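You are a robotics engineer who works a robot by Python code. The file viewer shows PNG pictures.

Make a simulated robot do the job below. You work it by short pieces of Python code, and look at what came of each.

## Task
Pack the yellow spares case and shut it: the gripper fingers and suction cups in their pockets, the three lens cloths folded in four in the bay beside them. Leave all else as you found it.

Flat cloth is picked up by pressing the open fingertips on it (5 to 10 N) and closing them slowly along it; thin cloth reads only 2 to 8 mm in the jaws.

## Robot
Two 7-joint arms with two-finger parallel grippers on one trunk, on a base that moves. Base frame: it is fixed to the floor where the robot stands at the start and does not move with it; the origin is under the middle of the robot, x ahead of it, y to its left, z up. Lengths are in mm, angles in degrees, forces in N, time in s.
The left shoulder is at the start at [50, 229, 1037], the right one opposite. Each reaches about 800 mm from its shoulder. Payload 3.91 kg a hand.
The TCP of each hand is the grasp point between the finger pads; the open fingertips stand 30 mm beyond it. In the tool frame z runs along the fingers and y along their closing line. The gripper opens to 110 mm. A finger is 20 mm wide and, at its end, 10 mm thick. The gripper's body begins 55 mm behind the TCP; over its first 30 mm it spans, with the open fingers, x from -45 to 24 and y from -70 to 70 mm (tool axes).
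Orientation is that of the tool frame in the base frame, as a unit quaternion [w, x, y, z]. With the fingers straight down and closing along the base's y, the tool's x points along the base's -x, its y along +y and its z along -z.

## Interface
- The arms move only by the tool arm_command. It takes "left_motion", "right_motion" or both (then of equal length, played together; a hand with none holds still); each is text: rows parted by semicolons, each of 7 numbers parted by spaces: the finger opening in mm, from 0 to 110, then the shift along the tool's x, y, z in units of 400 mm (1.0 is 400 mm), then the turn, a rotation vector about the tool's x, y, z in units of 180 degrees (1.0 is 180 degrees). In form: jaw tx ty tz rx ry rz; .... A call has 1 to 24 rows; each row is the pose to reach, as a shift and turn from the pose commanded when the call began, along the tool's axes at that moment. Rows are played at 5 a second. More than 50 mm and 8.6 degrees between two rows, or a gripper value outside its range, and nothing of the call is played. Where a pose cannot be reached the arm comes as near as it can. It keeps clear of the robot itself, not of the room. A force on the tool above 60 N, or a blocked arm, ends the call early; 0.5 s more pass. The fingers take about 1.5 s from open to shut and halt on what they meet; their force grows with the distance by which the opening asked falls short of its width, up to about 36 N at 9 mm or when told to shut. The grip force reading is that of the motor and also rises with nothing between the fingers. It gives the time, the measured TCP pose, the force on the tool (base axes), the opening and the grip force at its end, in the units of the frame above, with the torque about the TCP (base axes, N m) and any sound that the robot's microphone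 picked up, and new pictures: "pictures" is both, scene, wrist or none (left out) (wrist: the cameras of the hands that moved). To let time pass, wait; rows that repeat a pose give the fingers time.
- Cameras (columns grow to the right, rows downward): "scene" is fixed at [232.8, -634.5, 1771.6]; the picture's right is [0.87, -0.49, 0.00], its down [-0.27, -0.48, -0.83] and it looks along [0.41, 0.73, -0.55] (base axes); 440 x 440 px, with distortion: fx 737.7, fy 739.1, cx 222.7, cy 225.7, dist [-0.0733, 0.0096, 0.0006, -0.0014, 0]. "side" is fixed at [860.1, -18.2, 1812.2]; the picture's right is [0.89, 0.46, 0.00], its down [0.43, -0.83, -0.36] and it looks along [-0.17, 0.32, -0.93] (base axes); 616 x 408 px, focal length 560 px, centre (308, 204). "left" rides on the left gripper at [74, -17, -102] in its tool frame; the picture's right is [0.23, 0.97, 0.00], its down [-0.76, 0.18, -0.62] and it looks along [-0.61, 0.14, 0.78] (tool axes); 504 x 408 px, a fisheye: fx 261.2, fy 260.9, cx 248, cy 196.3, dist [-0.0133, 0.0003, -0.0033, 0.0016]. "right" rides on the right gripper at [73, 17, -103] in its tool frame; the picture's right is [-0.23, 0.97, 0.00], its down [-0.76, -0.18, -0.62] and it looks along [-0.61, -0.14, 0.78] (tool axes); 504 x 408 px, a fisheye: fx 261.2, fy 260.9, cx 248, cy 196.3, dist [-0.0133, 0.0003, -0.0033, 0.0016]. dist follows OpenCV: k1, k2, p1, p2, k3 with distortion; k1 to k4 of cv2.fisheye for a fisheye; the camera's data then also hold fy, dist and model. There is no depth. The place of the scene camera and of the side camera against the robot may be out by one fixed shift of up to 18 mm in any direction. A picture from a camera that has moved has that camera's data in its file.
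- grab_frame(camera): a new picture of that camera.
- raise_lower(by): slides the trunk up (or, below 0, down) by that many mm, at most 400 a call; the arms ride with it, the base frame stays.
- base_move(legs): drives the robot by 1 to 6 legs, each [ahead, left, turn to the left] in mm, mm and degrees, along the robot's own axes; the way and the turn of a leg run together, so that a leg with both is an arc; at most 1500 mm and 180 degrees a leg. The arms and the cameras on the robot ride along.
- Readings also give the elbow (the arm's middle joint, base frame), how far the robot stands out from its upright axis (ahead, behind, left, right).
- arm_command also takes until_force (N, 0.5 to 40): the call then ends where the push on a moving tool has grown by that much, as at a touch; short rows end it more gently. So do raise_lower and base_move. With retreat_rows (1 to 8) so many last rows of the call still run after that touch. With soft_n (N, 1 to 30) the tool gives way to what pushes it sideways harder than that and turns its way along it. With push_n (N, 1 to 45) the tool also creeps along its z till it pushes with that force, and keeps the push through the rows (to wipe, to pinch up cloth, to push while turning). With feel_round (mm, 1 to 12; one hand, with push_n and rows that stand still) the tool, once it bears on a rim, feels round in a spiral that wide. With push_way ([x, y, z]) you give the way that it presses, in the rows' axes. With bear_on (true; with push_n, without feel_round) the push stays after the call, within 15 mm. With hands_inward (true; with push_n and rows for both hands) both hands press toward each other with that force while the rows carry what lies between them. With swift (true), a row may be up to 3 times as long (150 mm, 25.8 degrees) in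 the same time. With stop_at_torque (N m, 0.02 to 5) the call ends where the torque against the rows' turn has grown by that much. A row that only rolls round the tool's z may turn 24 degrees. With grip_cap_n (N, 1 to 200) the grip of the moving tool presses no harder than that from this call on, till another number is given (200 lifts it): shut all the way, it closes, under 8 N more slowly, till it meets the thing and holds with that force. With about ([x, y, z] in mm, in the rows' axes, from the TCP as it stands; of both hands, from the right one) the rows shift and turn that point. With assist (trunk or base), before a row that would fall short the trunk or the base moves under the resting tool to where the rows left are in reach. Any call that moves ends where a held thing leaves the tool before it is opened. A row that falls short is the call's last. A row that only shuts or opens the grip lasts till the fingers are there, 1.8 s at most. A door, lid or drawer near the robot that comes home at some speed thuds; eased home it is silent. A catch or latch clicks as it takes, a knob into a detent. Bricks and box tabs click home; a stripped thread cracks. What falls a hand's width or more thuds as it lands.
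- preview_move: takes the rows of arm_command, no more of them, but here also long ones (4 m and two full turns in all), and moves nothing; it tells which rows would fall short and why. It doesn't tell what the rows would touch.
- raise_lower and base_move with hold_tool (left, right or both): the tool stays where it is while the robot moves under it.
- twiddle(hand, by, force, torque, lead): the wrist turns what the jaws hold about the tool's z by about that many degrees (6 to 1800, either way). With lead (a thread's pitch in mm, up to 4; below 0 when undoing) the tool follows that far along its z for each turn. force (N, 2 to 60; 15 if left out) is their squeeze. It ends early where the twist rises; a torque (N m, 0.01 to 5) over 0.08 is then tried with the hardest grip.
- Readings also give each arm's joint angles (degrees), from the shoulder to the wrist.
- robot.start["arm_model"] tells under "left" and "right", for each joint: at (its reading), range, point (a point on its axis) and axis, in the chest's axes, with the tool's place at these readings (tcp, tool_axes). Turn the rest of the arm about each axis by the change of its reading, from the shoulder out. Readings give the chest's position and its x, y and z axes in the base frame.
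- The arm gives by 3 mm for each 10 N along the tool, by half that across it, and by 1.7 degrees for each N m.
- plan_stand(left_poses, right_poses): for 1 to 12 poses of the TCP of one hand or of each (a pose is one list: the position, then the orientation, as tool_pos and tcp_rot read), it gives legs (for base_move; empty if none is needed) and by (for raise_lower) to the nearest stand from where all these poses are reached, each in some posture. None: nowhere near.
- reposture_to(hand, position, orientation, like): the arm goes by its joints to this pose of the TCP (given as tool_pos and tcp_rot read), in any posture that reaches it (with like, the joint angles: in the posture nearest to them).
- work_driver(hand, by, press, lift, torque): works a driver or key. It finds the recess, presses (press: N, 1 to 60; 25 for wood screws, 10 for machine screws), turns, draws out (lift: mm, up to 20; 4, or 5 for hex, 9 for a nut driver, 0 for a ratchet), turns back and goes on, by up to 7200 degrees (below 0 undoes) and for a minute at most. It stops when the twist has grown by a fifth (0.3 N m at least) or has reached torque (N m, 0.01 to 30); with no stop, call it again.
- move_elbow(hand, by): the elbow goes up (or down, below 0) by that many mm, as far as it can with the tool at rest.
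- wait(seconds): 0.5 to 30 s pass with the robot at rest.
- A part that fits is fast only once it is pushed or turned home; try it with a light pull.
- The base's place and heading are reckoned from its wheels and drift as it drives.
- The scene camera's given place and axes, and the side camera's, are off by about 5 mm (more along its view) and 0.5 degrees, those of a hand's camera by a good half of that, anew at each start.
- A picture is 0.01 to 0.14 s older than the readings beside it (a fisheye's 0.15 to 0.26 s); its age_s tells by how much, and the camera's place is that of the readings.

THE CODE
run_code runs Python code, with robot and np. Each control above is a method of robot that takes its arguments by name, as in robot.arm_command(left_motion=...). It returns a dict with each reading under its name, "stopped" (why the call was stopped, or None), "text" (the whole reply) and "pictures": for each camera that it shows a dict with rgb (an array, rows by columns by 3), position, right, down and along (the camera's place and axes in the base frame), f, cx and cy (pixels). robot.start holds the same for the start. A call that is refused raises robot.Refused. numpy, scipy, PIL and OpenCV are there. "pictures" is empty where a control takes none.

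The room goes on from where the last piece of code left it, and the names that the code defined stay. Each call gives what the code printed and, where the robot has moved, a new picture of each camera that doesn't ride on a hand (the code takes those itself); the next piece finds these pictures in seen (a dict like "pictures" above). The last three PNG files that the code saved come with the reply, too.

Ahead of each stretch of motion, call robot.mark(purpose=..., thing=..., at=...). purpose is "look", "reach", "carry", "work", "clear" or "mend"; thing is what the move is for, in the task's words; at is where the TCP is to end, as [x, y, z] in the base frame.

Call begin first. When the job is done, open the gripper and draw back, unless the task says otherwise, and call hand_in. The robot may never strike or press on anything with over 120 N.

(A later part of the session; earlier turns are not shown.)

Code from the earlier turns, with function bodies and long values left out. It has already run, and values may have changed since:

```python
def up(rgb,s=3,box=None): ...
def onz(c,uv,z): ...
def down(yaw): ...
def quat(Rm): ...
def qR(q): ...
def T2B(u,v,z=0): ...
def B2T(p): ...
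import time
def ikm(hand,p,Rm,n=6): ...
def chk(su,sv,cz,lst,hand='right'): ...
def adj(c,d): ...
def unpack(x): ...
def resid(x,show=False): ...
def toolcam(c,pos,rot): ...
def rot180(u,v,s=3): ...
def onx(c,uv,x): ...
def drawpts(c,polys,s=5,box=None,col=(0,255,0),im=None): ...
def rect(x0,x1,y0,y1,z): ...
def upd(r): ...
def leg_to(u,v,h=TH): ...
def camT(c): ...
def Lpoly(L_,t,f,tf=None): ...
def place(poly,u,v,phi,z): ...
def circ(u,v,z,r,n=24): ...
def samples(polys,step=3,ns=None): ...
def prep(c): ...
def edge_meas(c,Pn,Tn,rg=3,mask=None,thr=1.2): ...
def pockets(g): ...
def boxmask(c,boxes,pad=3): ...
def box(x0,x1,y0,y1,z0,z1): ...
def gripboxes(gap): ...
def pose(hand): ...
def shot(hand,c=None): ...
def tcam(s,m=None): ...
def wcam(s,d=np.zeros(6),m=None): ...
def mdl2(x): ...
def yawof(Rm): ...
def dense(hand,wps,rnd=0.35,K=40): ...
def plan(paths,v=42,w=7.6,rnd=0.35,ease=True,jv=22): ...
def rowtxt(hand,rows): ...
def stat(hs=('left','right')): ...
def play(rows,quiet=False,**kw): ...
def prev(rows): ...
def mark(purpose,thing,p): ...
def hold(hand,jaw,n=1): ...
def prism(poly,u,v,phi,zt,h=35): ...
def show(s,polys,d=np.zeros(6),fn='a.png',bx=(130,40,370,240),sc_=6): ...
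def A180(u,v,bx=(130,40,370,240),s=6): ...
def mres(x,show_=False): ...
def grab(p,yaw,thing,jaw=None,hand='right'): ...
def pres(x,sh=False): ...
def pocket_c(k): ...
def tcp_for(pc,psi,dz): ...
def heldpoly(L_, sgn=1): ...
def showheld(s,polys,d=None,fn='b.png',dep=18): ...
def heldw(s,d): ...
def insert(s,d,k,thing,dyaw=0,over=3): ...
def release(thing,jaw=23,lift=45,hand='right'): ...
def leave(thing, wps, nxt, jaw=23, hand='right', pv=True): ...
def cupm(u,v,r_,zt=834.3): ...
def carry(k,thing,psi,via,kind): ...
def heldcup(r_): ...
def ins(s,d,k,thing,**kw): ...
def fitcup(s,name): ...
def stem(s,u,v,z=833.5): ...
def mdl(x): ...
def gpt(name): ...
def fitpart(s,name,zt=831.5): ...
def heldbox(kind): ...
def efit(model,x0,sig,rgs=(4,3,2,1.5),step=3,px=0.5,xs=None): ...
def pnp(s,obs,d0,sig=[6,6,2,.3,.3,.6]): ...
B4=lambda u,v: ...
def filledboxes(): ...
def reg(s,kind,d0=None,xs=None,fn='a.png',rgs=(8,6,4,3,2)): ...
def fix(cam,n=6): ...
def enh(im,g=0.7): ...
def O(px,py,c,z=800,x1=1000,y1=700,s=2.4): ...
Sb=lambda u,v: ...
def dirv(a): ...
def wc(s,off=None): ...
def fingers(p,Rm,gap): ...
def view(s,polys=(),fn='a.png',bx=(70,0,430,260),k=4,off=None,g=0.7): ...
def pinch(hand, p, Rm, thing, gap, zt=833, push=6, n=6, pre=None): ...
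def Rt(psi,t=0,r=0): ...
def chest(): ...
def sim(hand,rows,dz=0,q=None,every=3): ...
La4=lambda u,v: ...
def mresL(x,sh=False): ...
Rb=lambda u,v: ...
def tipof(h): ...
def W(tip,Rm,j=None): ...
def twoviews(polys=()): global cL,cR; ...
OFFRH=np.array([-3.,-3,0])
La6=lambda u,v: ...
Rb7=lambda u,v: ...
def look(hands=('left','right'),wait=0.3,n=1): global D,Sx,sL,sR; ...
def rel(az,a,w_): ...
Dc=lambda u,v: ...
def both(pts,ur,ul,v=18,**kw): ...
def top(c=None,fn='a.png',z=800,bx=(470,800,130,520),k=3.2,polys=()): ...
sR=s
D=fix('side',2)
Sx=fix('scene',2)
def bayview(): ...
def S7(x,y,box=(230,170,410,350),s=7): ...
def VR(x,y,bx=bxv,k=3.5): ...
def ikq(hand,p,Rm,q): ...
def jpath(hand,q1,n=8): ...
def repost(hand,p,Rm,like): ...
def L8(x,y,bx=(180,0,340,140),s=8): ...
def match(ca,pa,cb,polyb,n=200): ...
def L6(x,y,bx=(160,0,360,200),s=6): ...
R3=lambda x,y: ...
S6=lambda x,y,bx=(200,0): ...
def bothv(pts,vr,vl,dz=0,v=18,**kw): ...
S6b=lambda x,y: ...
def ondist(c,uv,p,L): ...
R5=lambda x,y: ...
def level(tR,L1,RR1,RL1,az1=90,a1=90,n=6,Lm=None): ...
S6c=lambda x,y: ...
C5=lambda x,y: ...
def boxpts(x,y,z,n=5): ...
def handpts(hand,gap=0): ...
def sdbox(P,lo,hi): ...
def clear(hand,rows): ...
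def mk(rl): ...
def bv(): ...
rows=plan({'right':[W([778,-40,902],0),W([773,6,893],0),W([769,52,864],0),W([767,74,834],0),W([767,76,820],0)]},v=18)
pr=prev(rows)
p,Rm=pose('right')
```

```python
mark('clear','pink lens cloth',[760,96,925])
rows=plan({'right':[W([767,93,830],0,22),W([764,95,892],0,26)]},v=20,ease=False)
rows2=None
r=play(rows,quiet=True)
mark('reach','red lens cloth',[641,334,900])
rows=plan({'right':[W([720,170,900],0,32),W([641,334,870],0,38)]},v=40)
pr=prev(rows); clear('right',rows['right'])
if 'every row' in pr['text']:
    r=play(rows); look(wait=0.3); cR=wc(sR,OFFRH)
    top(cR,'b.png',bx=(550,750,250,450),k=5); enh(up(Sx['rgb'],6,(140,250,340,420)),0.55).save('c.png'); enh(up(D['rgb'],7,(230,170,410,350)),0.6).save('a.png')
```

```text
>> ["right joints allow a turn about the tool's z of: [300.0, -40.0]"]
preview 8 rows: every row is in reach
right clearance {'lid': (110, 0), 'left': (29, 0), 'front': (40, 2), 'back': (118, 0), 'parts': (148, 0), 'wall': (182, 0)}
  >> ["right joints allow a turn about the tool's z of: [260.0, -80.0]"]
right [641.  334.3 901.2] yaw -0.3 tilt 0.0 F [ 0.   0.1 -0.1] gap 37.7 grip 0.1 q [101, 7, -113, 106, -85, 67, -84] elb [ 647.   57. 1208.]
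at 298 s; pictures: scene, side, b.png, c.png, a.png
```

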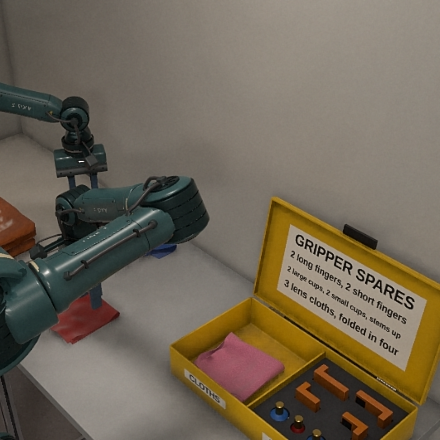

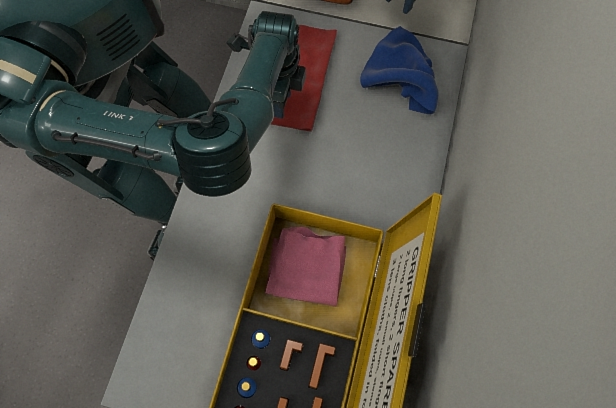

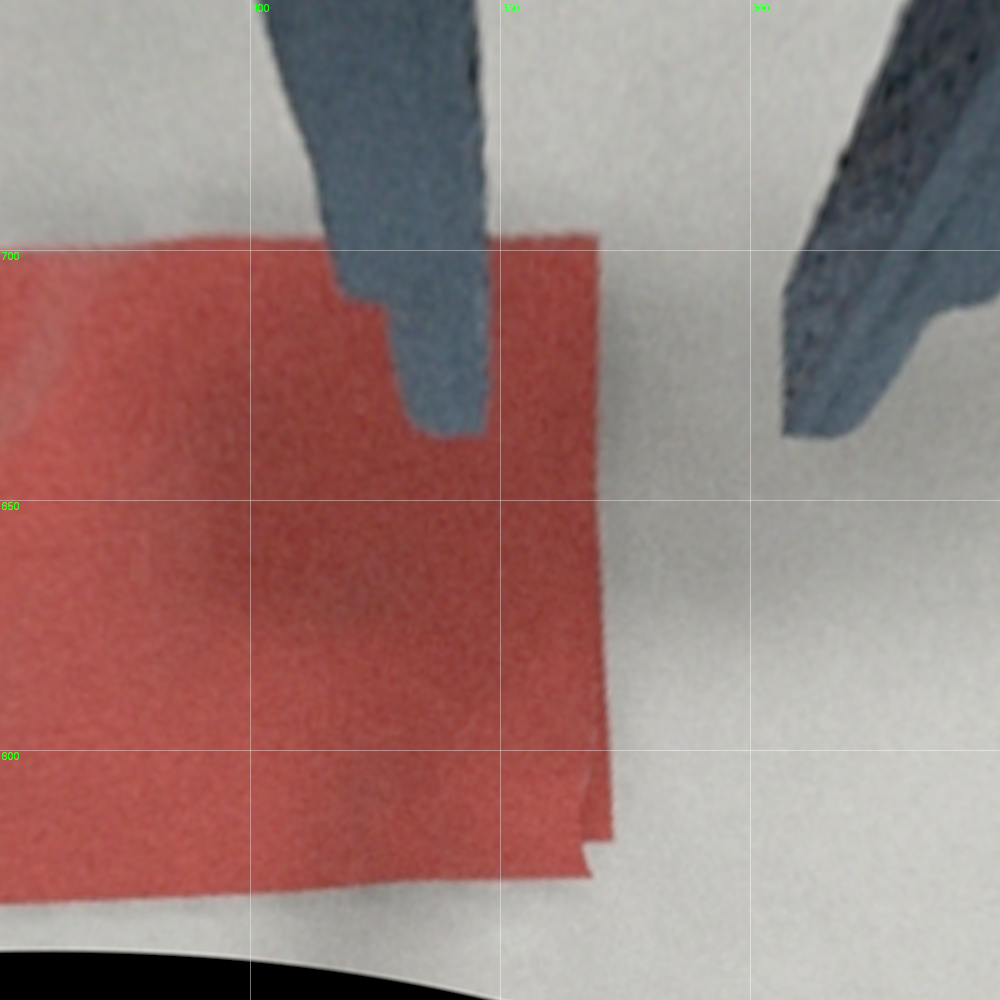

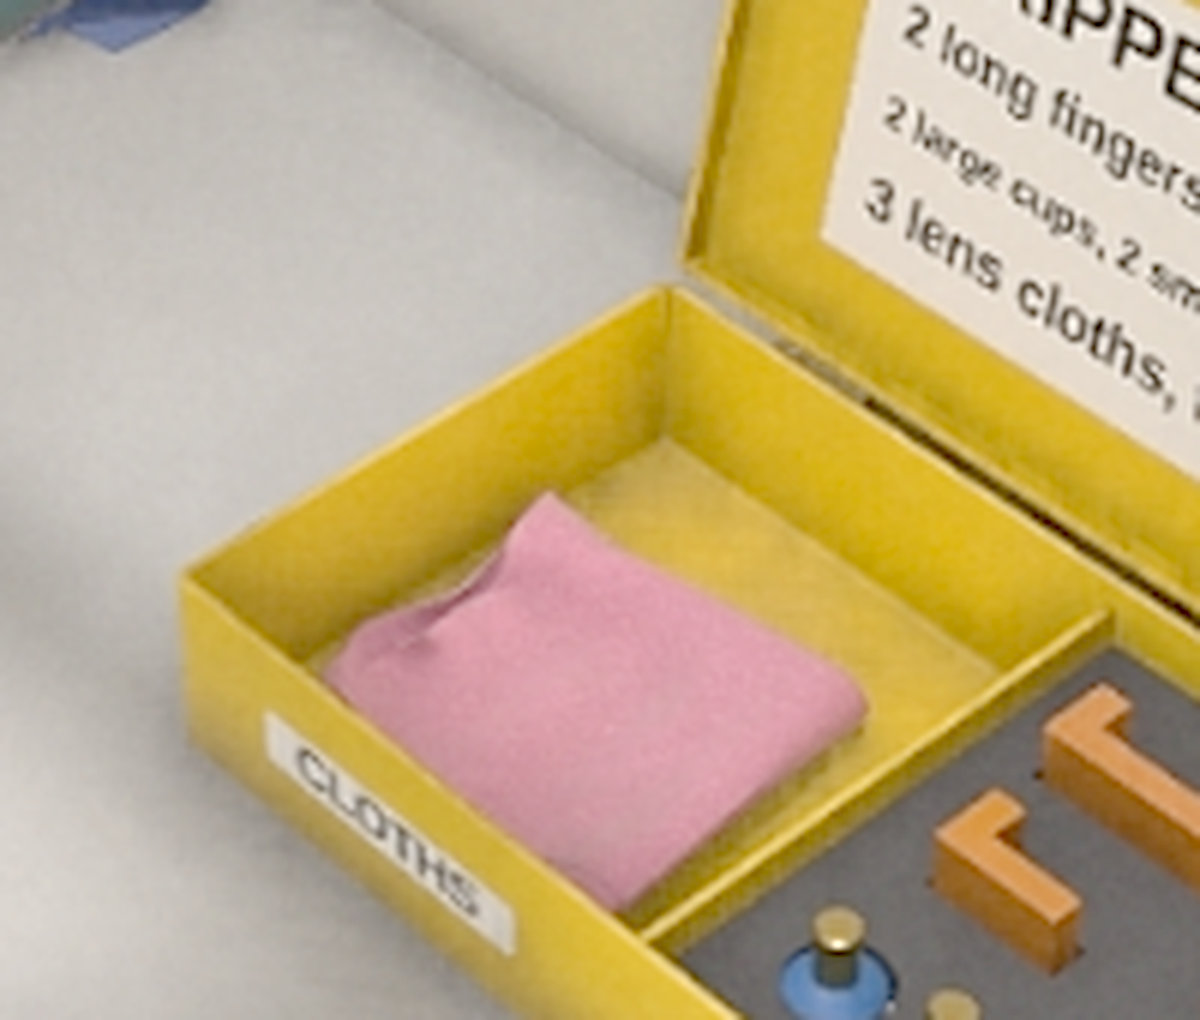

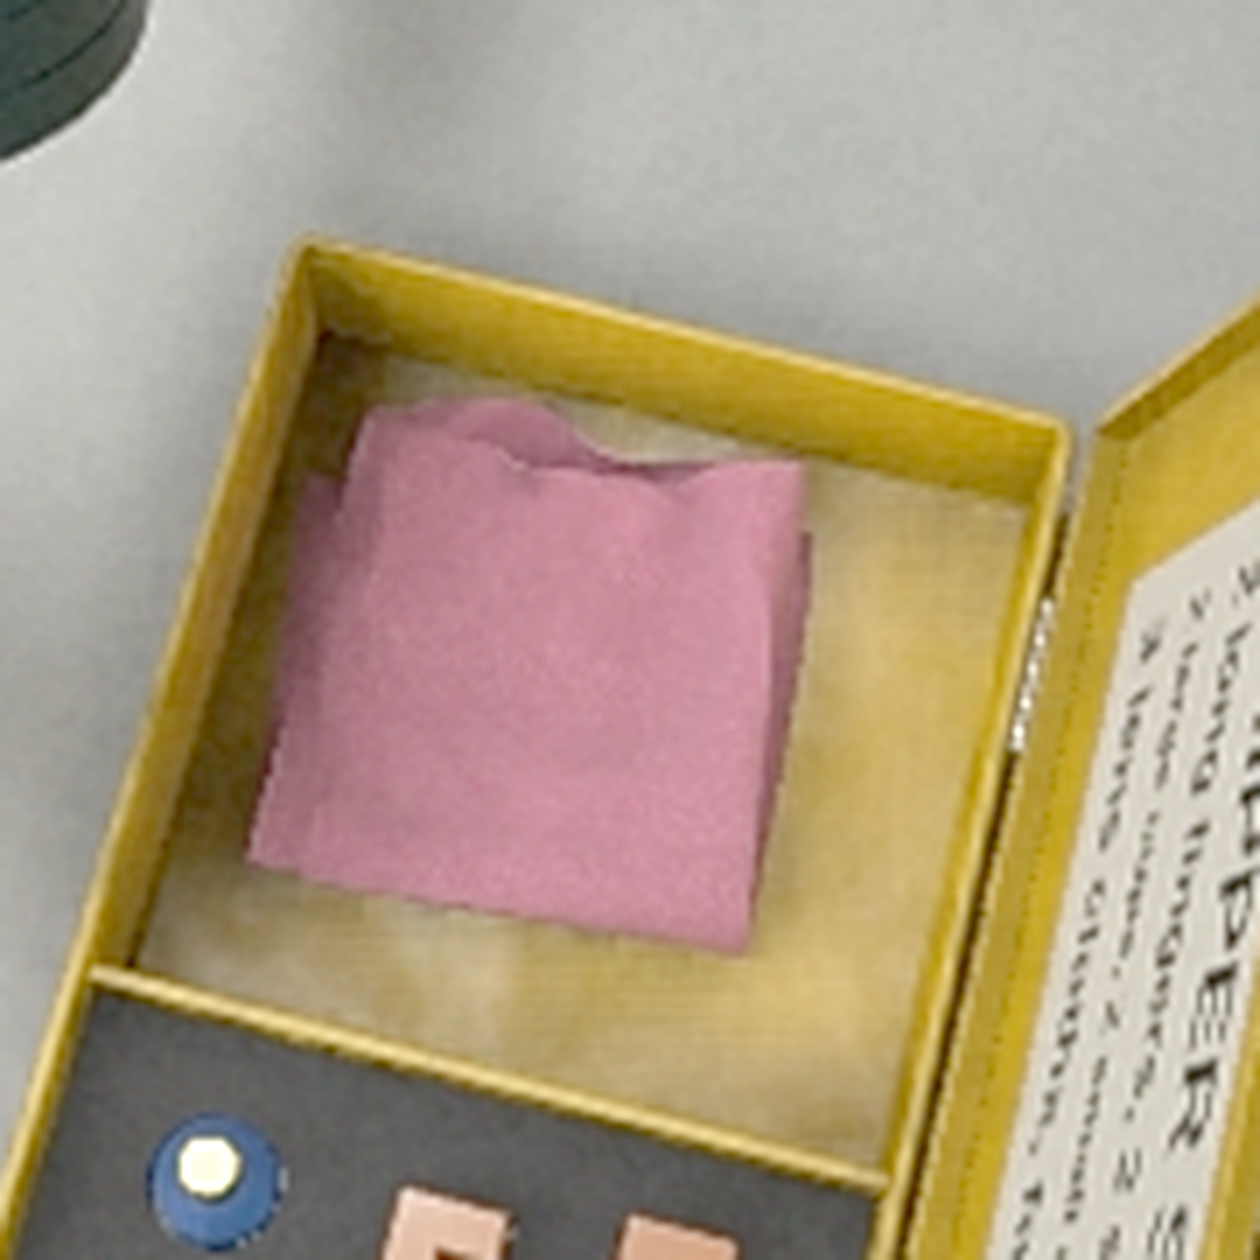

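```python
def tract(path,d=160,L=228):
    P=np.array(path,float); t=np.r_[0,np.cumsum(np.linalg.norm(np.diff(P,axis=0),axis=1))]; s=np.arange(0,t[-1],2); H=np.c_[np.interp(s,t,P[:,0]),np.interp(s,t,P[:,1])]
    q=H[0]+[0,d]; out=[]
    for h in H:
        e=(q-h)/np.linalg.norm(q-h); q=h+e*d; n=np.array([e[1],-e[0]])
        out.append((h,np.degrees(np.arctan2(e[1],e[0]))-90,h+e*L+n*63,h+e*L-n*63))
    return out
for o in tract([(640,344),(700,300),(800,262),(850,225),(835,175),(805,120),(790,40),(785,-50)])[::18]: print(o[0].round(),round(o[1]),o[2].round(),o[3].round())
```

```text
[640. 344.] 0 [703. 572.] [577. 572.]
[669. 323.] 10 [693. 558.] [569. 537.]
[698. 301.] 18 [688. 538.] [568. 499.]
[731. 288.] 27 [684. 520.] [572. 463.]
[765. 275.] 35 [686. 498.] [583. 426.]
[799. 262.] 42 [695. 475.] [600. 391.]
[828. 241.] 44 [715. 449.] [624. 362.]
[848. 217.] 43 [739. 427.] [646. 341.]
[837. 182.] 32 [768. 409.] [662. 341.]
[821. 150.] 22 [794. 385.] [677. 338.]
[805. 118.] 13 [814. 355.] [692. 326.]
[798.  83.] 8 [827. 318.] [702. 299.]
[791.  48.] 5 [836. 280.] [710. 270.]
[788.  12.] 3 [840. 243.] [714. 237.]
[786. -24.] 2 [843. 206.] [717. 202.]
at 298 s; pictures: none, as the robot has not moved
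```

```python
def pinch2(hand,p,Rm,thing,gap,zt=834,push=8,n=6,extra=3):
    tip=np.array([p[0],p[1],zt-30]); t=tip-30*Rm[:,2]
    mark('reach',thing,t)
    play(plan({hand:[(t,Rm,gap)]},v=25),quiet=True)
    p1,R1=pose(hand); mark('work',thing,p1-[0,0,4])
    js=[gap]*3+list(np.linspace(gap,0,n+1)[1:])+[0]*extra
    r=play({hand:[(p1,R1,j) for j in js]},push_n=push); time.sleep(.3); return shot(hand)
s=pinch2('right',[643,347],Rt(0,0,-2),'red lens cloth',38,extra=2)
view(s,fn='b.png',off=OFFRH,bx=(110,0,390,220),k=4.5)
```

```text
>> ["right joints allow a turn about the tool's z of: [260.0, -80.0]"]
  >> ["right joints allow a turn about the tool's z of: [260.0, -80.0]"]
right [643.6 346.1 830.8] yaw 0.1 tilt 2.3 F [0.2 0.2 7.1] gap 0.0 grip 20.5 q [92, 4, -118, 100, -93, 60, -84] elb [ 652.   72. 1161.]
at 303 s; pictures: scene, side, b.png
```

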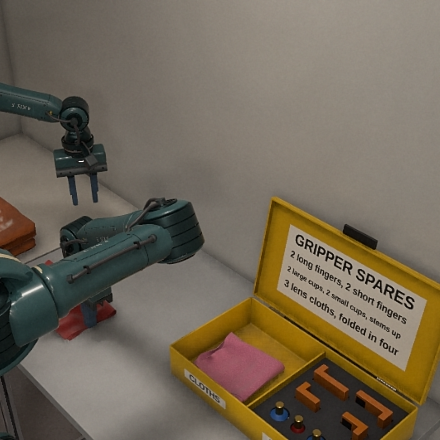

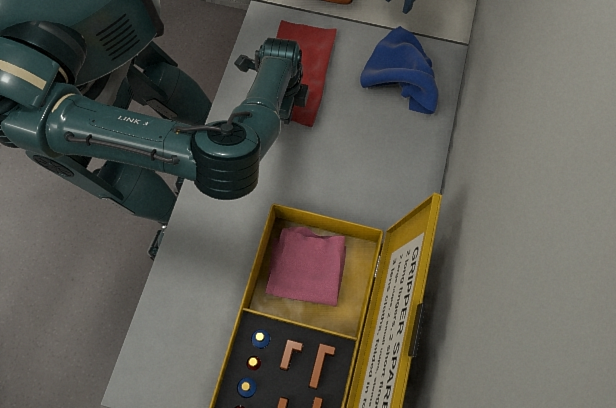

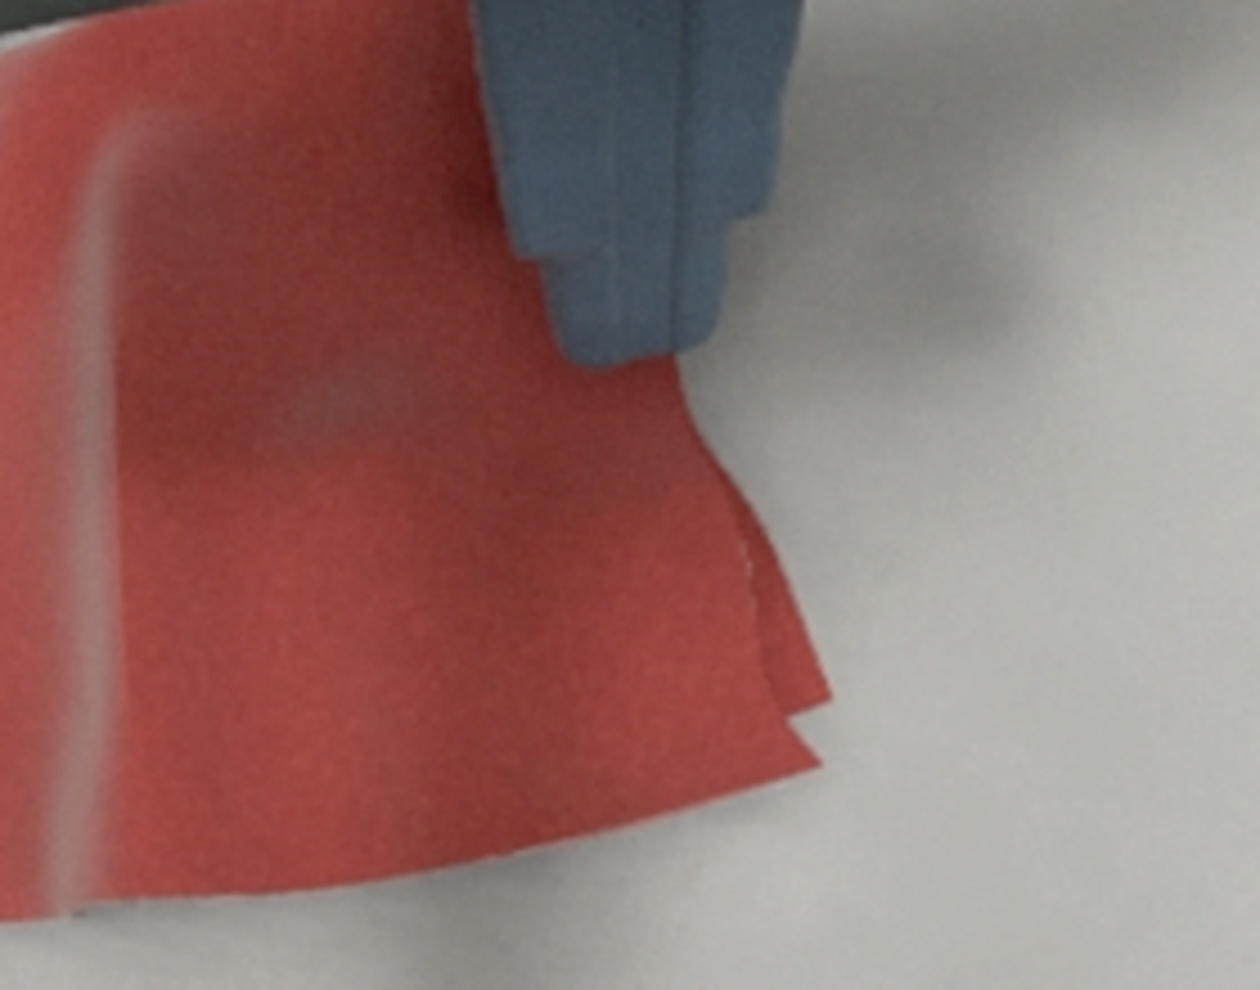

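```python
mark('mend','red lens cloth',[643,350,865])
r=play(plan({'right':[W([643,347,816],0,4),W([643,350,835],0,36)]},v=20))
look(wait=0.3); cR=wc(sR,OFFRH)
top(cR,'b.png',bx=(550,750,250,450),k=5); view(sR,fn='a.png',off=OFFRH,bx=(110,0,490,260),k=3.3); enh(up(D['rgb'],7,(230,0,380,150)),0.6).save('c.png')
```

```text
>> ["right joints allow a turn about the tool's z of: [260.0, -80.0]"]
right [642.4 349.6 861.8] yaw 0.1 tilt 0.0 F [-0.1  0.2 -0.2] gap 35.5 grip 0.1 q [96, 4, -115, 101, -89, 65, -84] elb [ 652.   77. 1180.]
at 304 s; pictures: scene, side, b.png, a.png, c.png
```

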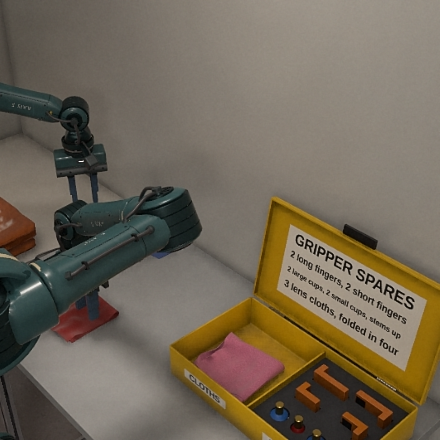

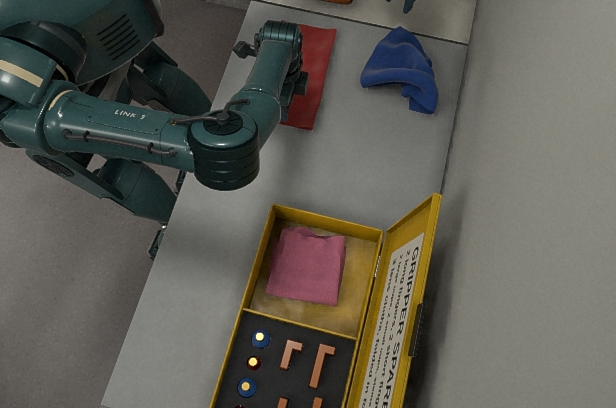

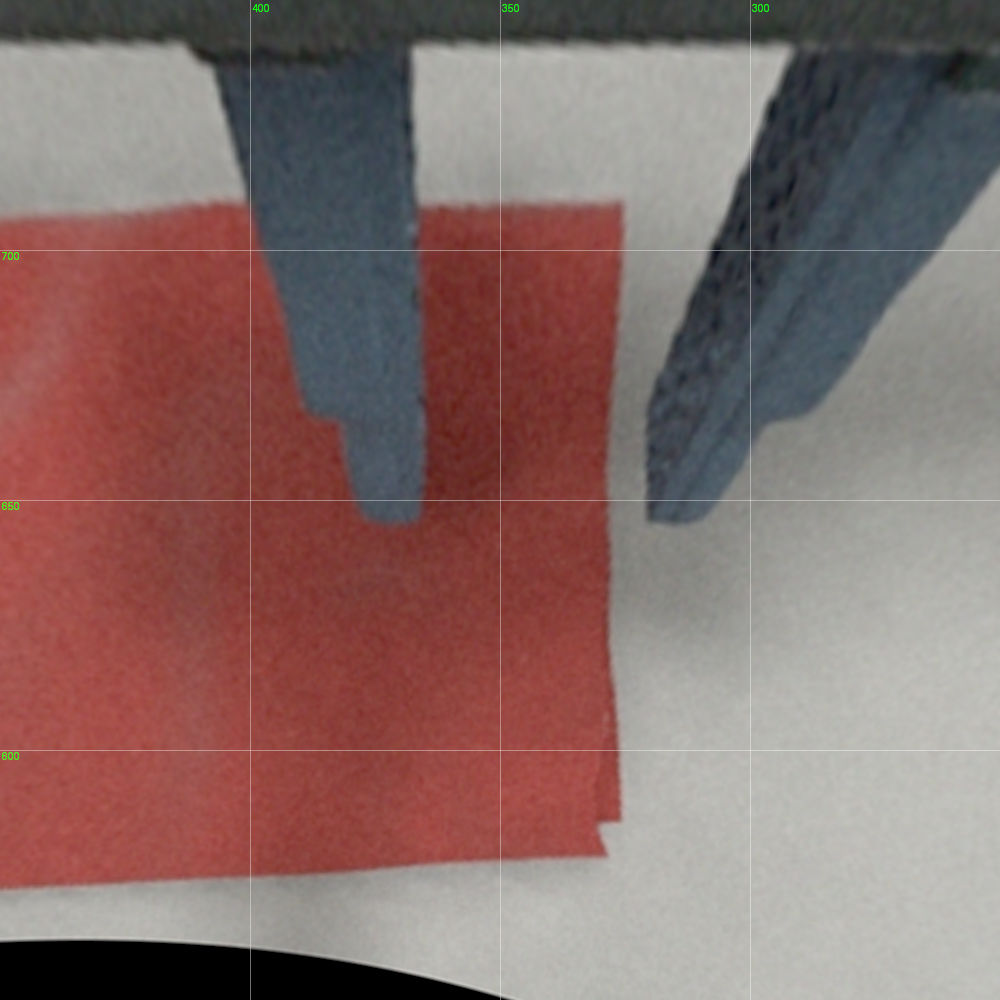

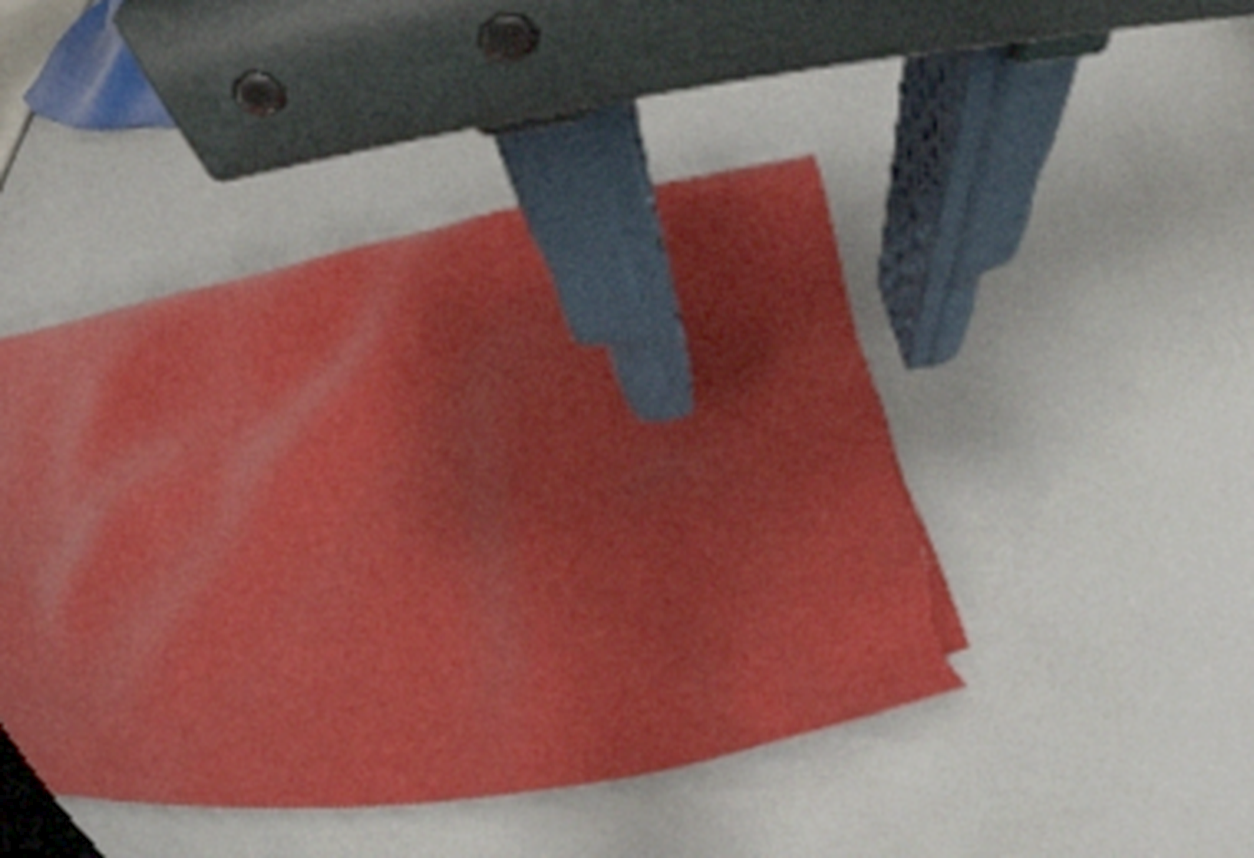

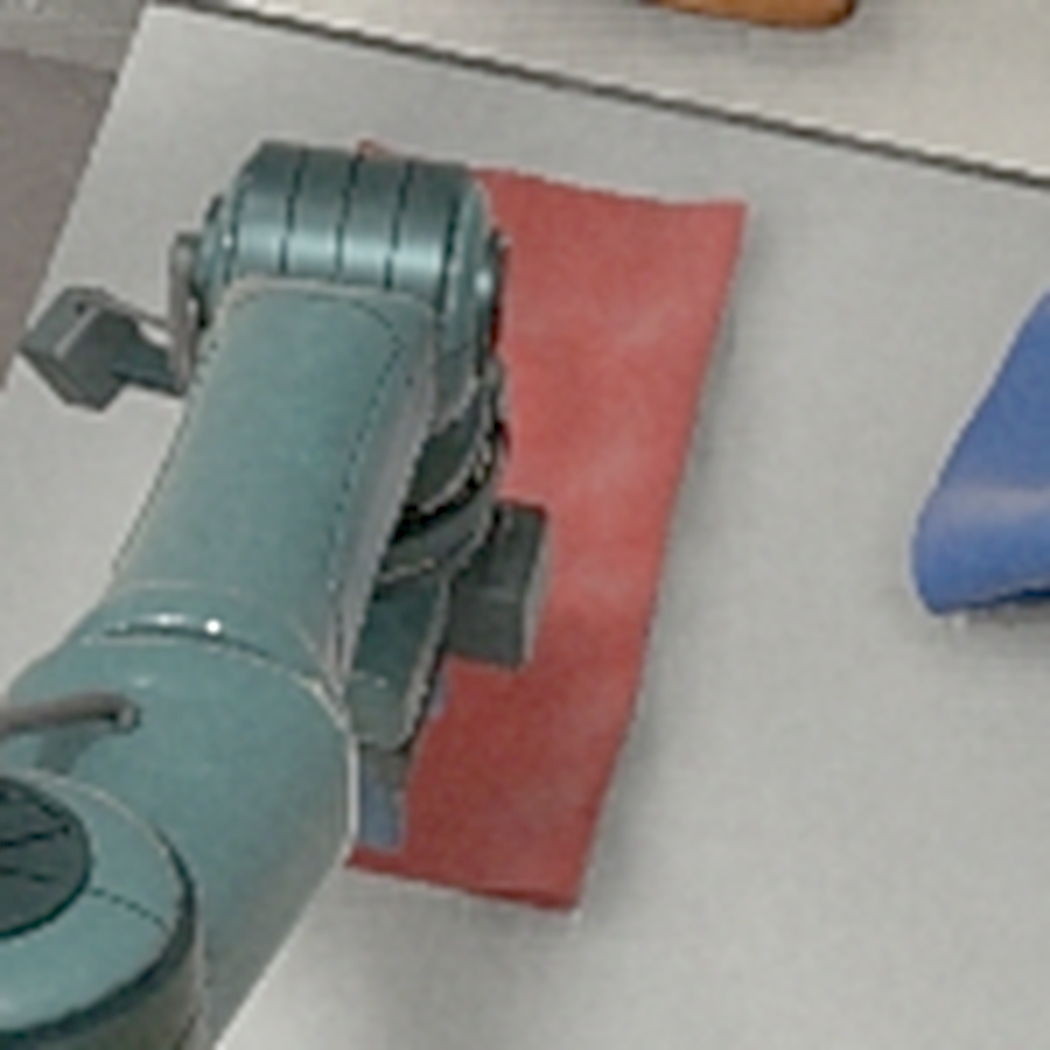

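```python
s=pinch2('right',[645,341],Rt(0,0,-0.8),'red lens cloth',36,extra=2)
view(s,fn='b.png',off=OFFRH,bx=(110,0,390,220),k=4.5)
```

```text
>> ["right joints allow a turn about the tool's z of: [260.0, -80.0]"]
  >> ["right joints allow a turn about the tool's z of: [260.0, -80.0]"]
right [645.2 341.8 830.3] yaw 0.3 tilt 1.3 F [-0.6  1.1  6. ] gap 8.2 grip 6.1 q [92, 4, -118, 100, -93, 61, -84] elb [ 653.   72. 1160.]
at 313 s; pictures: scene, side, b.png
```

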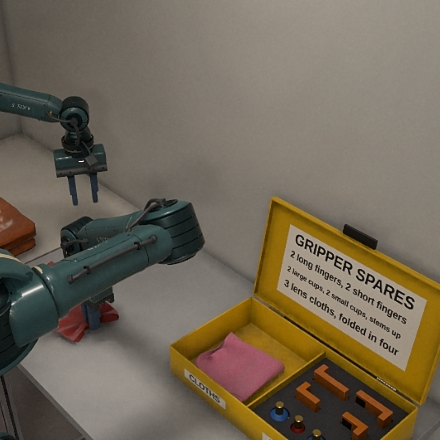

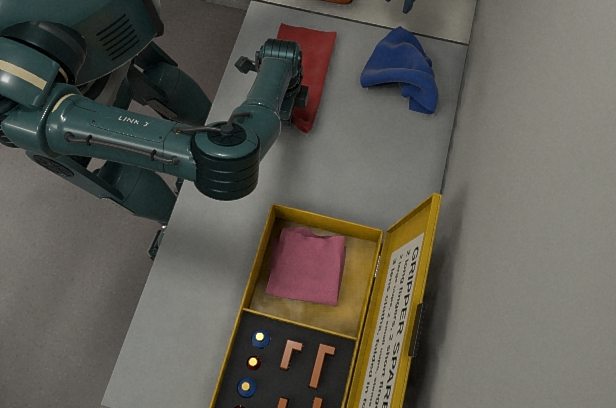

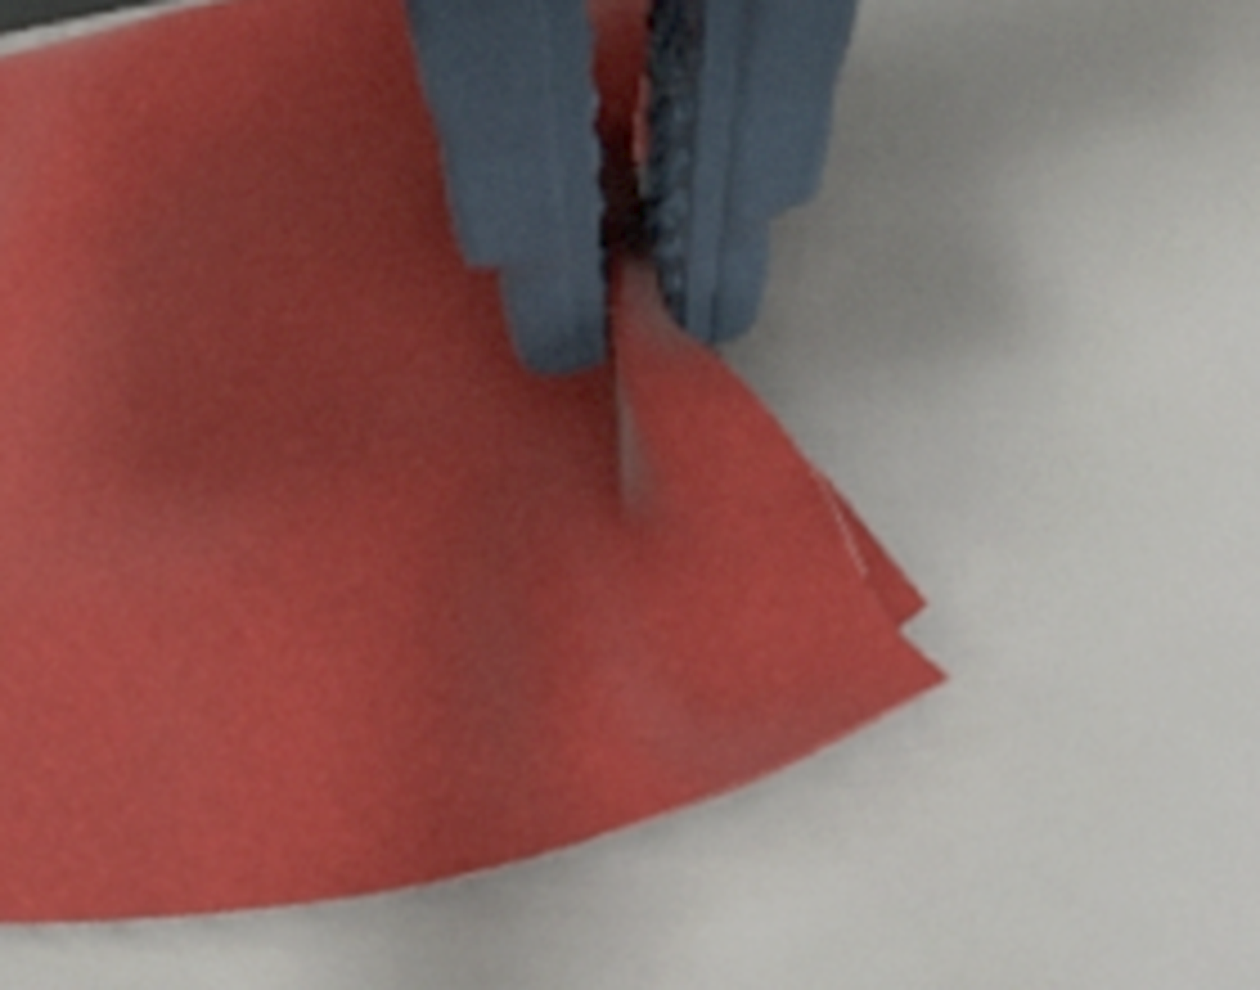

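```python
p,Rm=pose('right'); mark('carry','red lens cloth',[690,308,856])
rows=plan({'right':[W([655,335,822],2),W([690,308,826],10)]},v=22)
rows['right']=[(p+[0,0,2],Rm,0),(p+[0,0,4],Rm,0)]+rows['right']
r=play(rows); look(wait=0.3)
view(sR,fn='b.png',off=OFFRH,bx=(70,0,490,260),k=3); enh(up(Sx['rgb'],7,(20,250,190,390)),0.55).save('c.png')
```

```text
>> ["right joints allow a turn about the tool's z of: [290.0, -60.0]"]
right [689.9 306.5 852.6] yaw 9.6 tilt 0.4 F [-0.2  0.5 -0.3] gap 7.9 grip 5.5 q [94, 10, -116, 97, -88, 64, -104] elb [ 649.   40. 1173.]
at 315 s; pictures: scene, side, b.png, c.png
```

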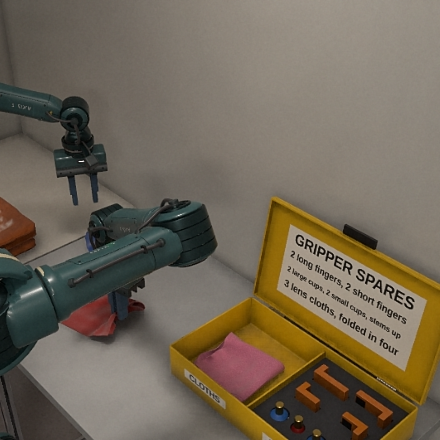

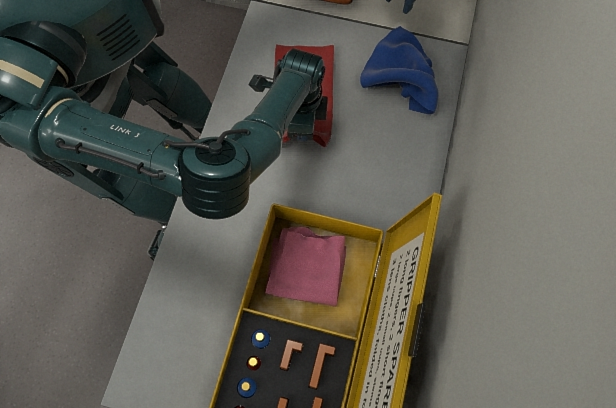

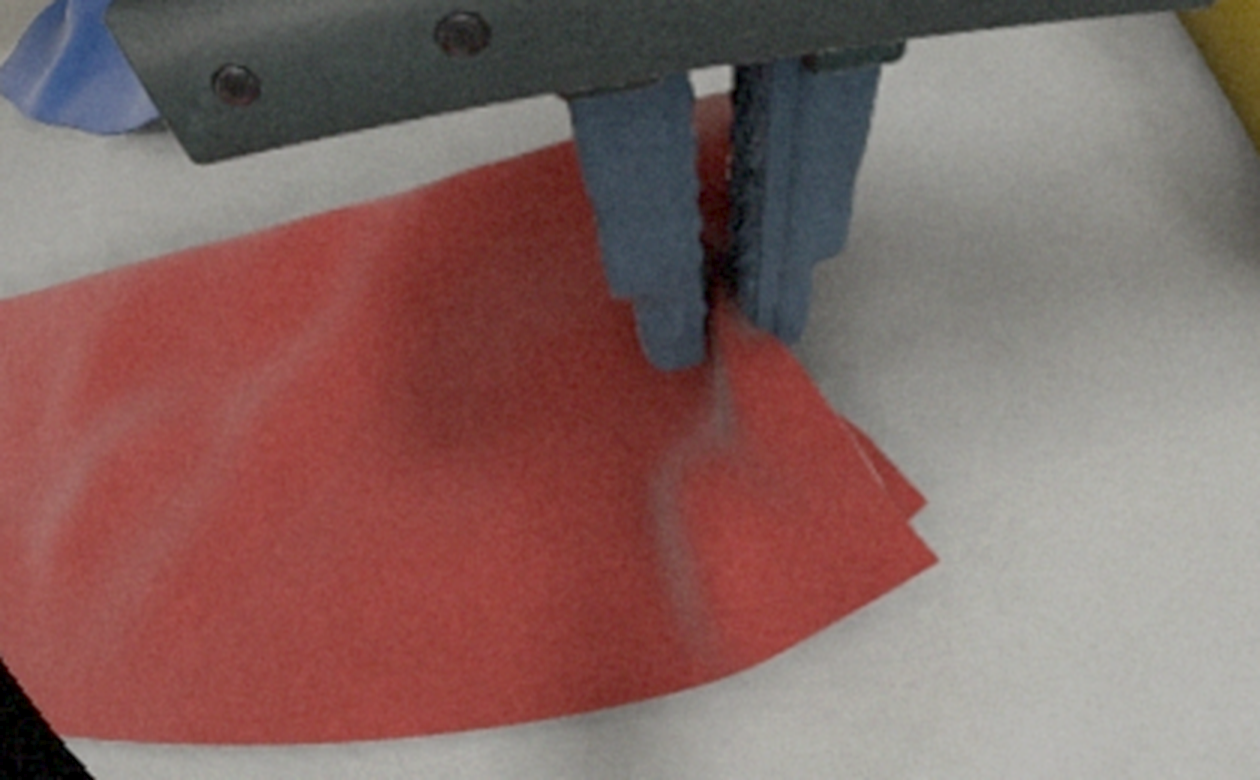

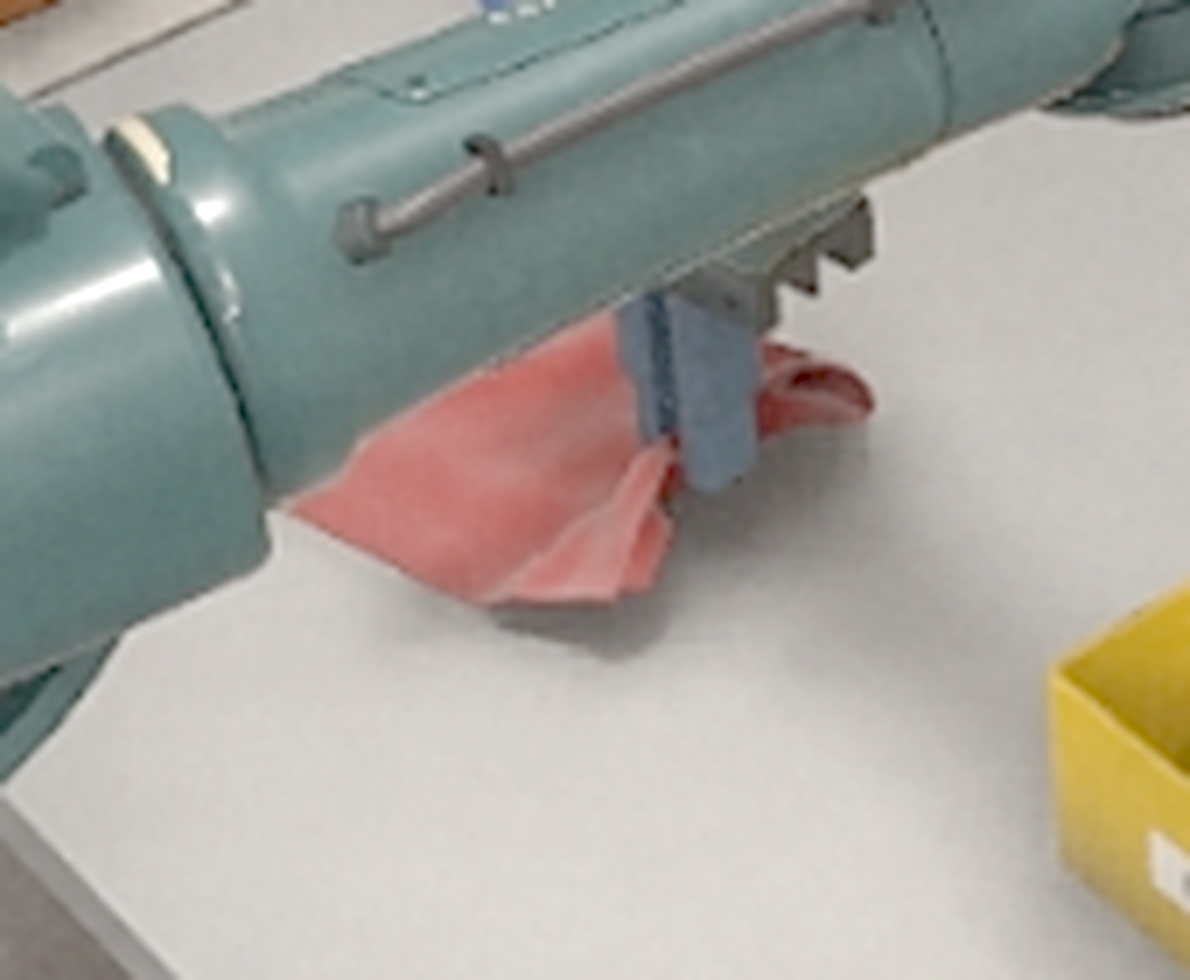

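```python
mark('carry','red lens cloth',[790,-55,972])
rows=plan({'right':[W([800,262,828],22),W([850,225,848],22),W([838,175,888],18),W([810,120,918],10),W([796,40,936],3),W([790,-55,942],0)]},v=32)
pr=prev(rows); clear('right',rows['right'])
if 'every row' in pr['text']:
    r=play(rows); bv()
```

```text
preview 17 rows: every row is in reach
right clearance {'lid': (13, 7), 'left': (32, 8), 'front': (109, 1), 'back': (49, 8), 'parts': (74, 15), 'wall': (73, 6)}
  >> ["right joints allow a turn about the tool's z of: [330.0, -20.0]"]
right [790.7 -54.3 972.4] yaw 0.2 tilt 0.3 F [ 0.1  0.4 -0.3] gap 7.9 grip 4.6 q [109, 57, -116, 87, -79, 80, -153] elb [ 519. -171. 1210.]
at 319 s; pictures: scene, side, b.png, c.png, a.png
```

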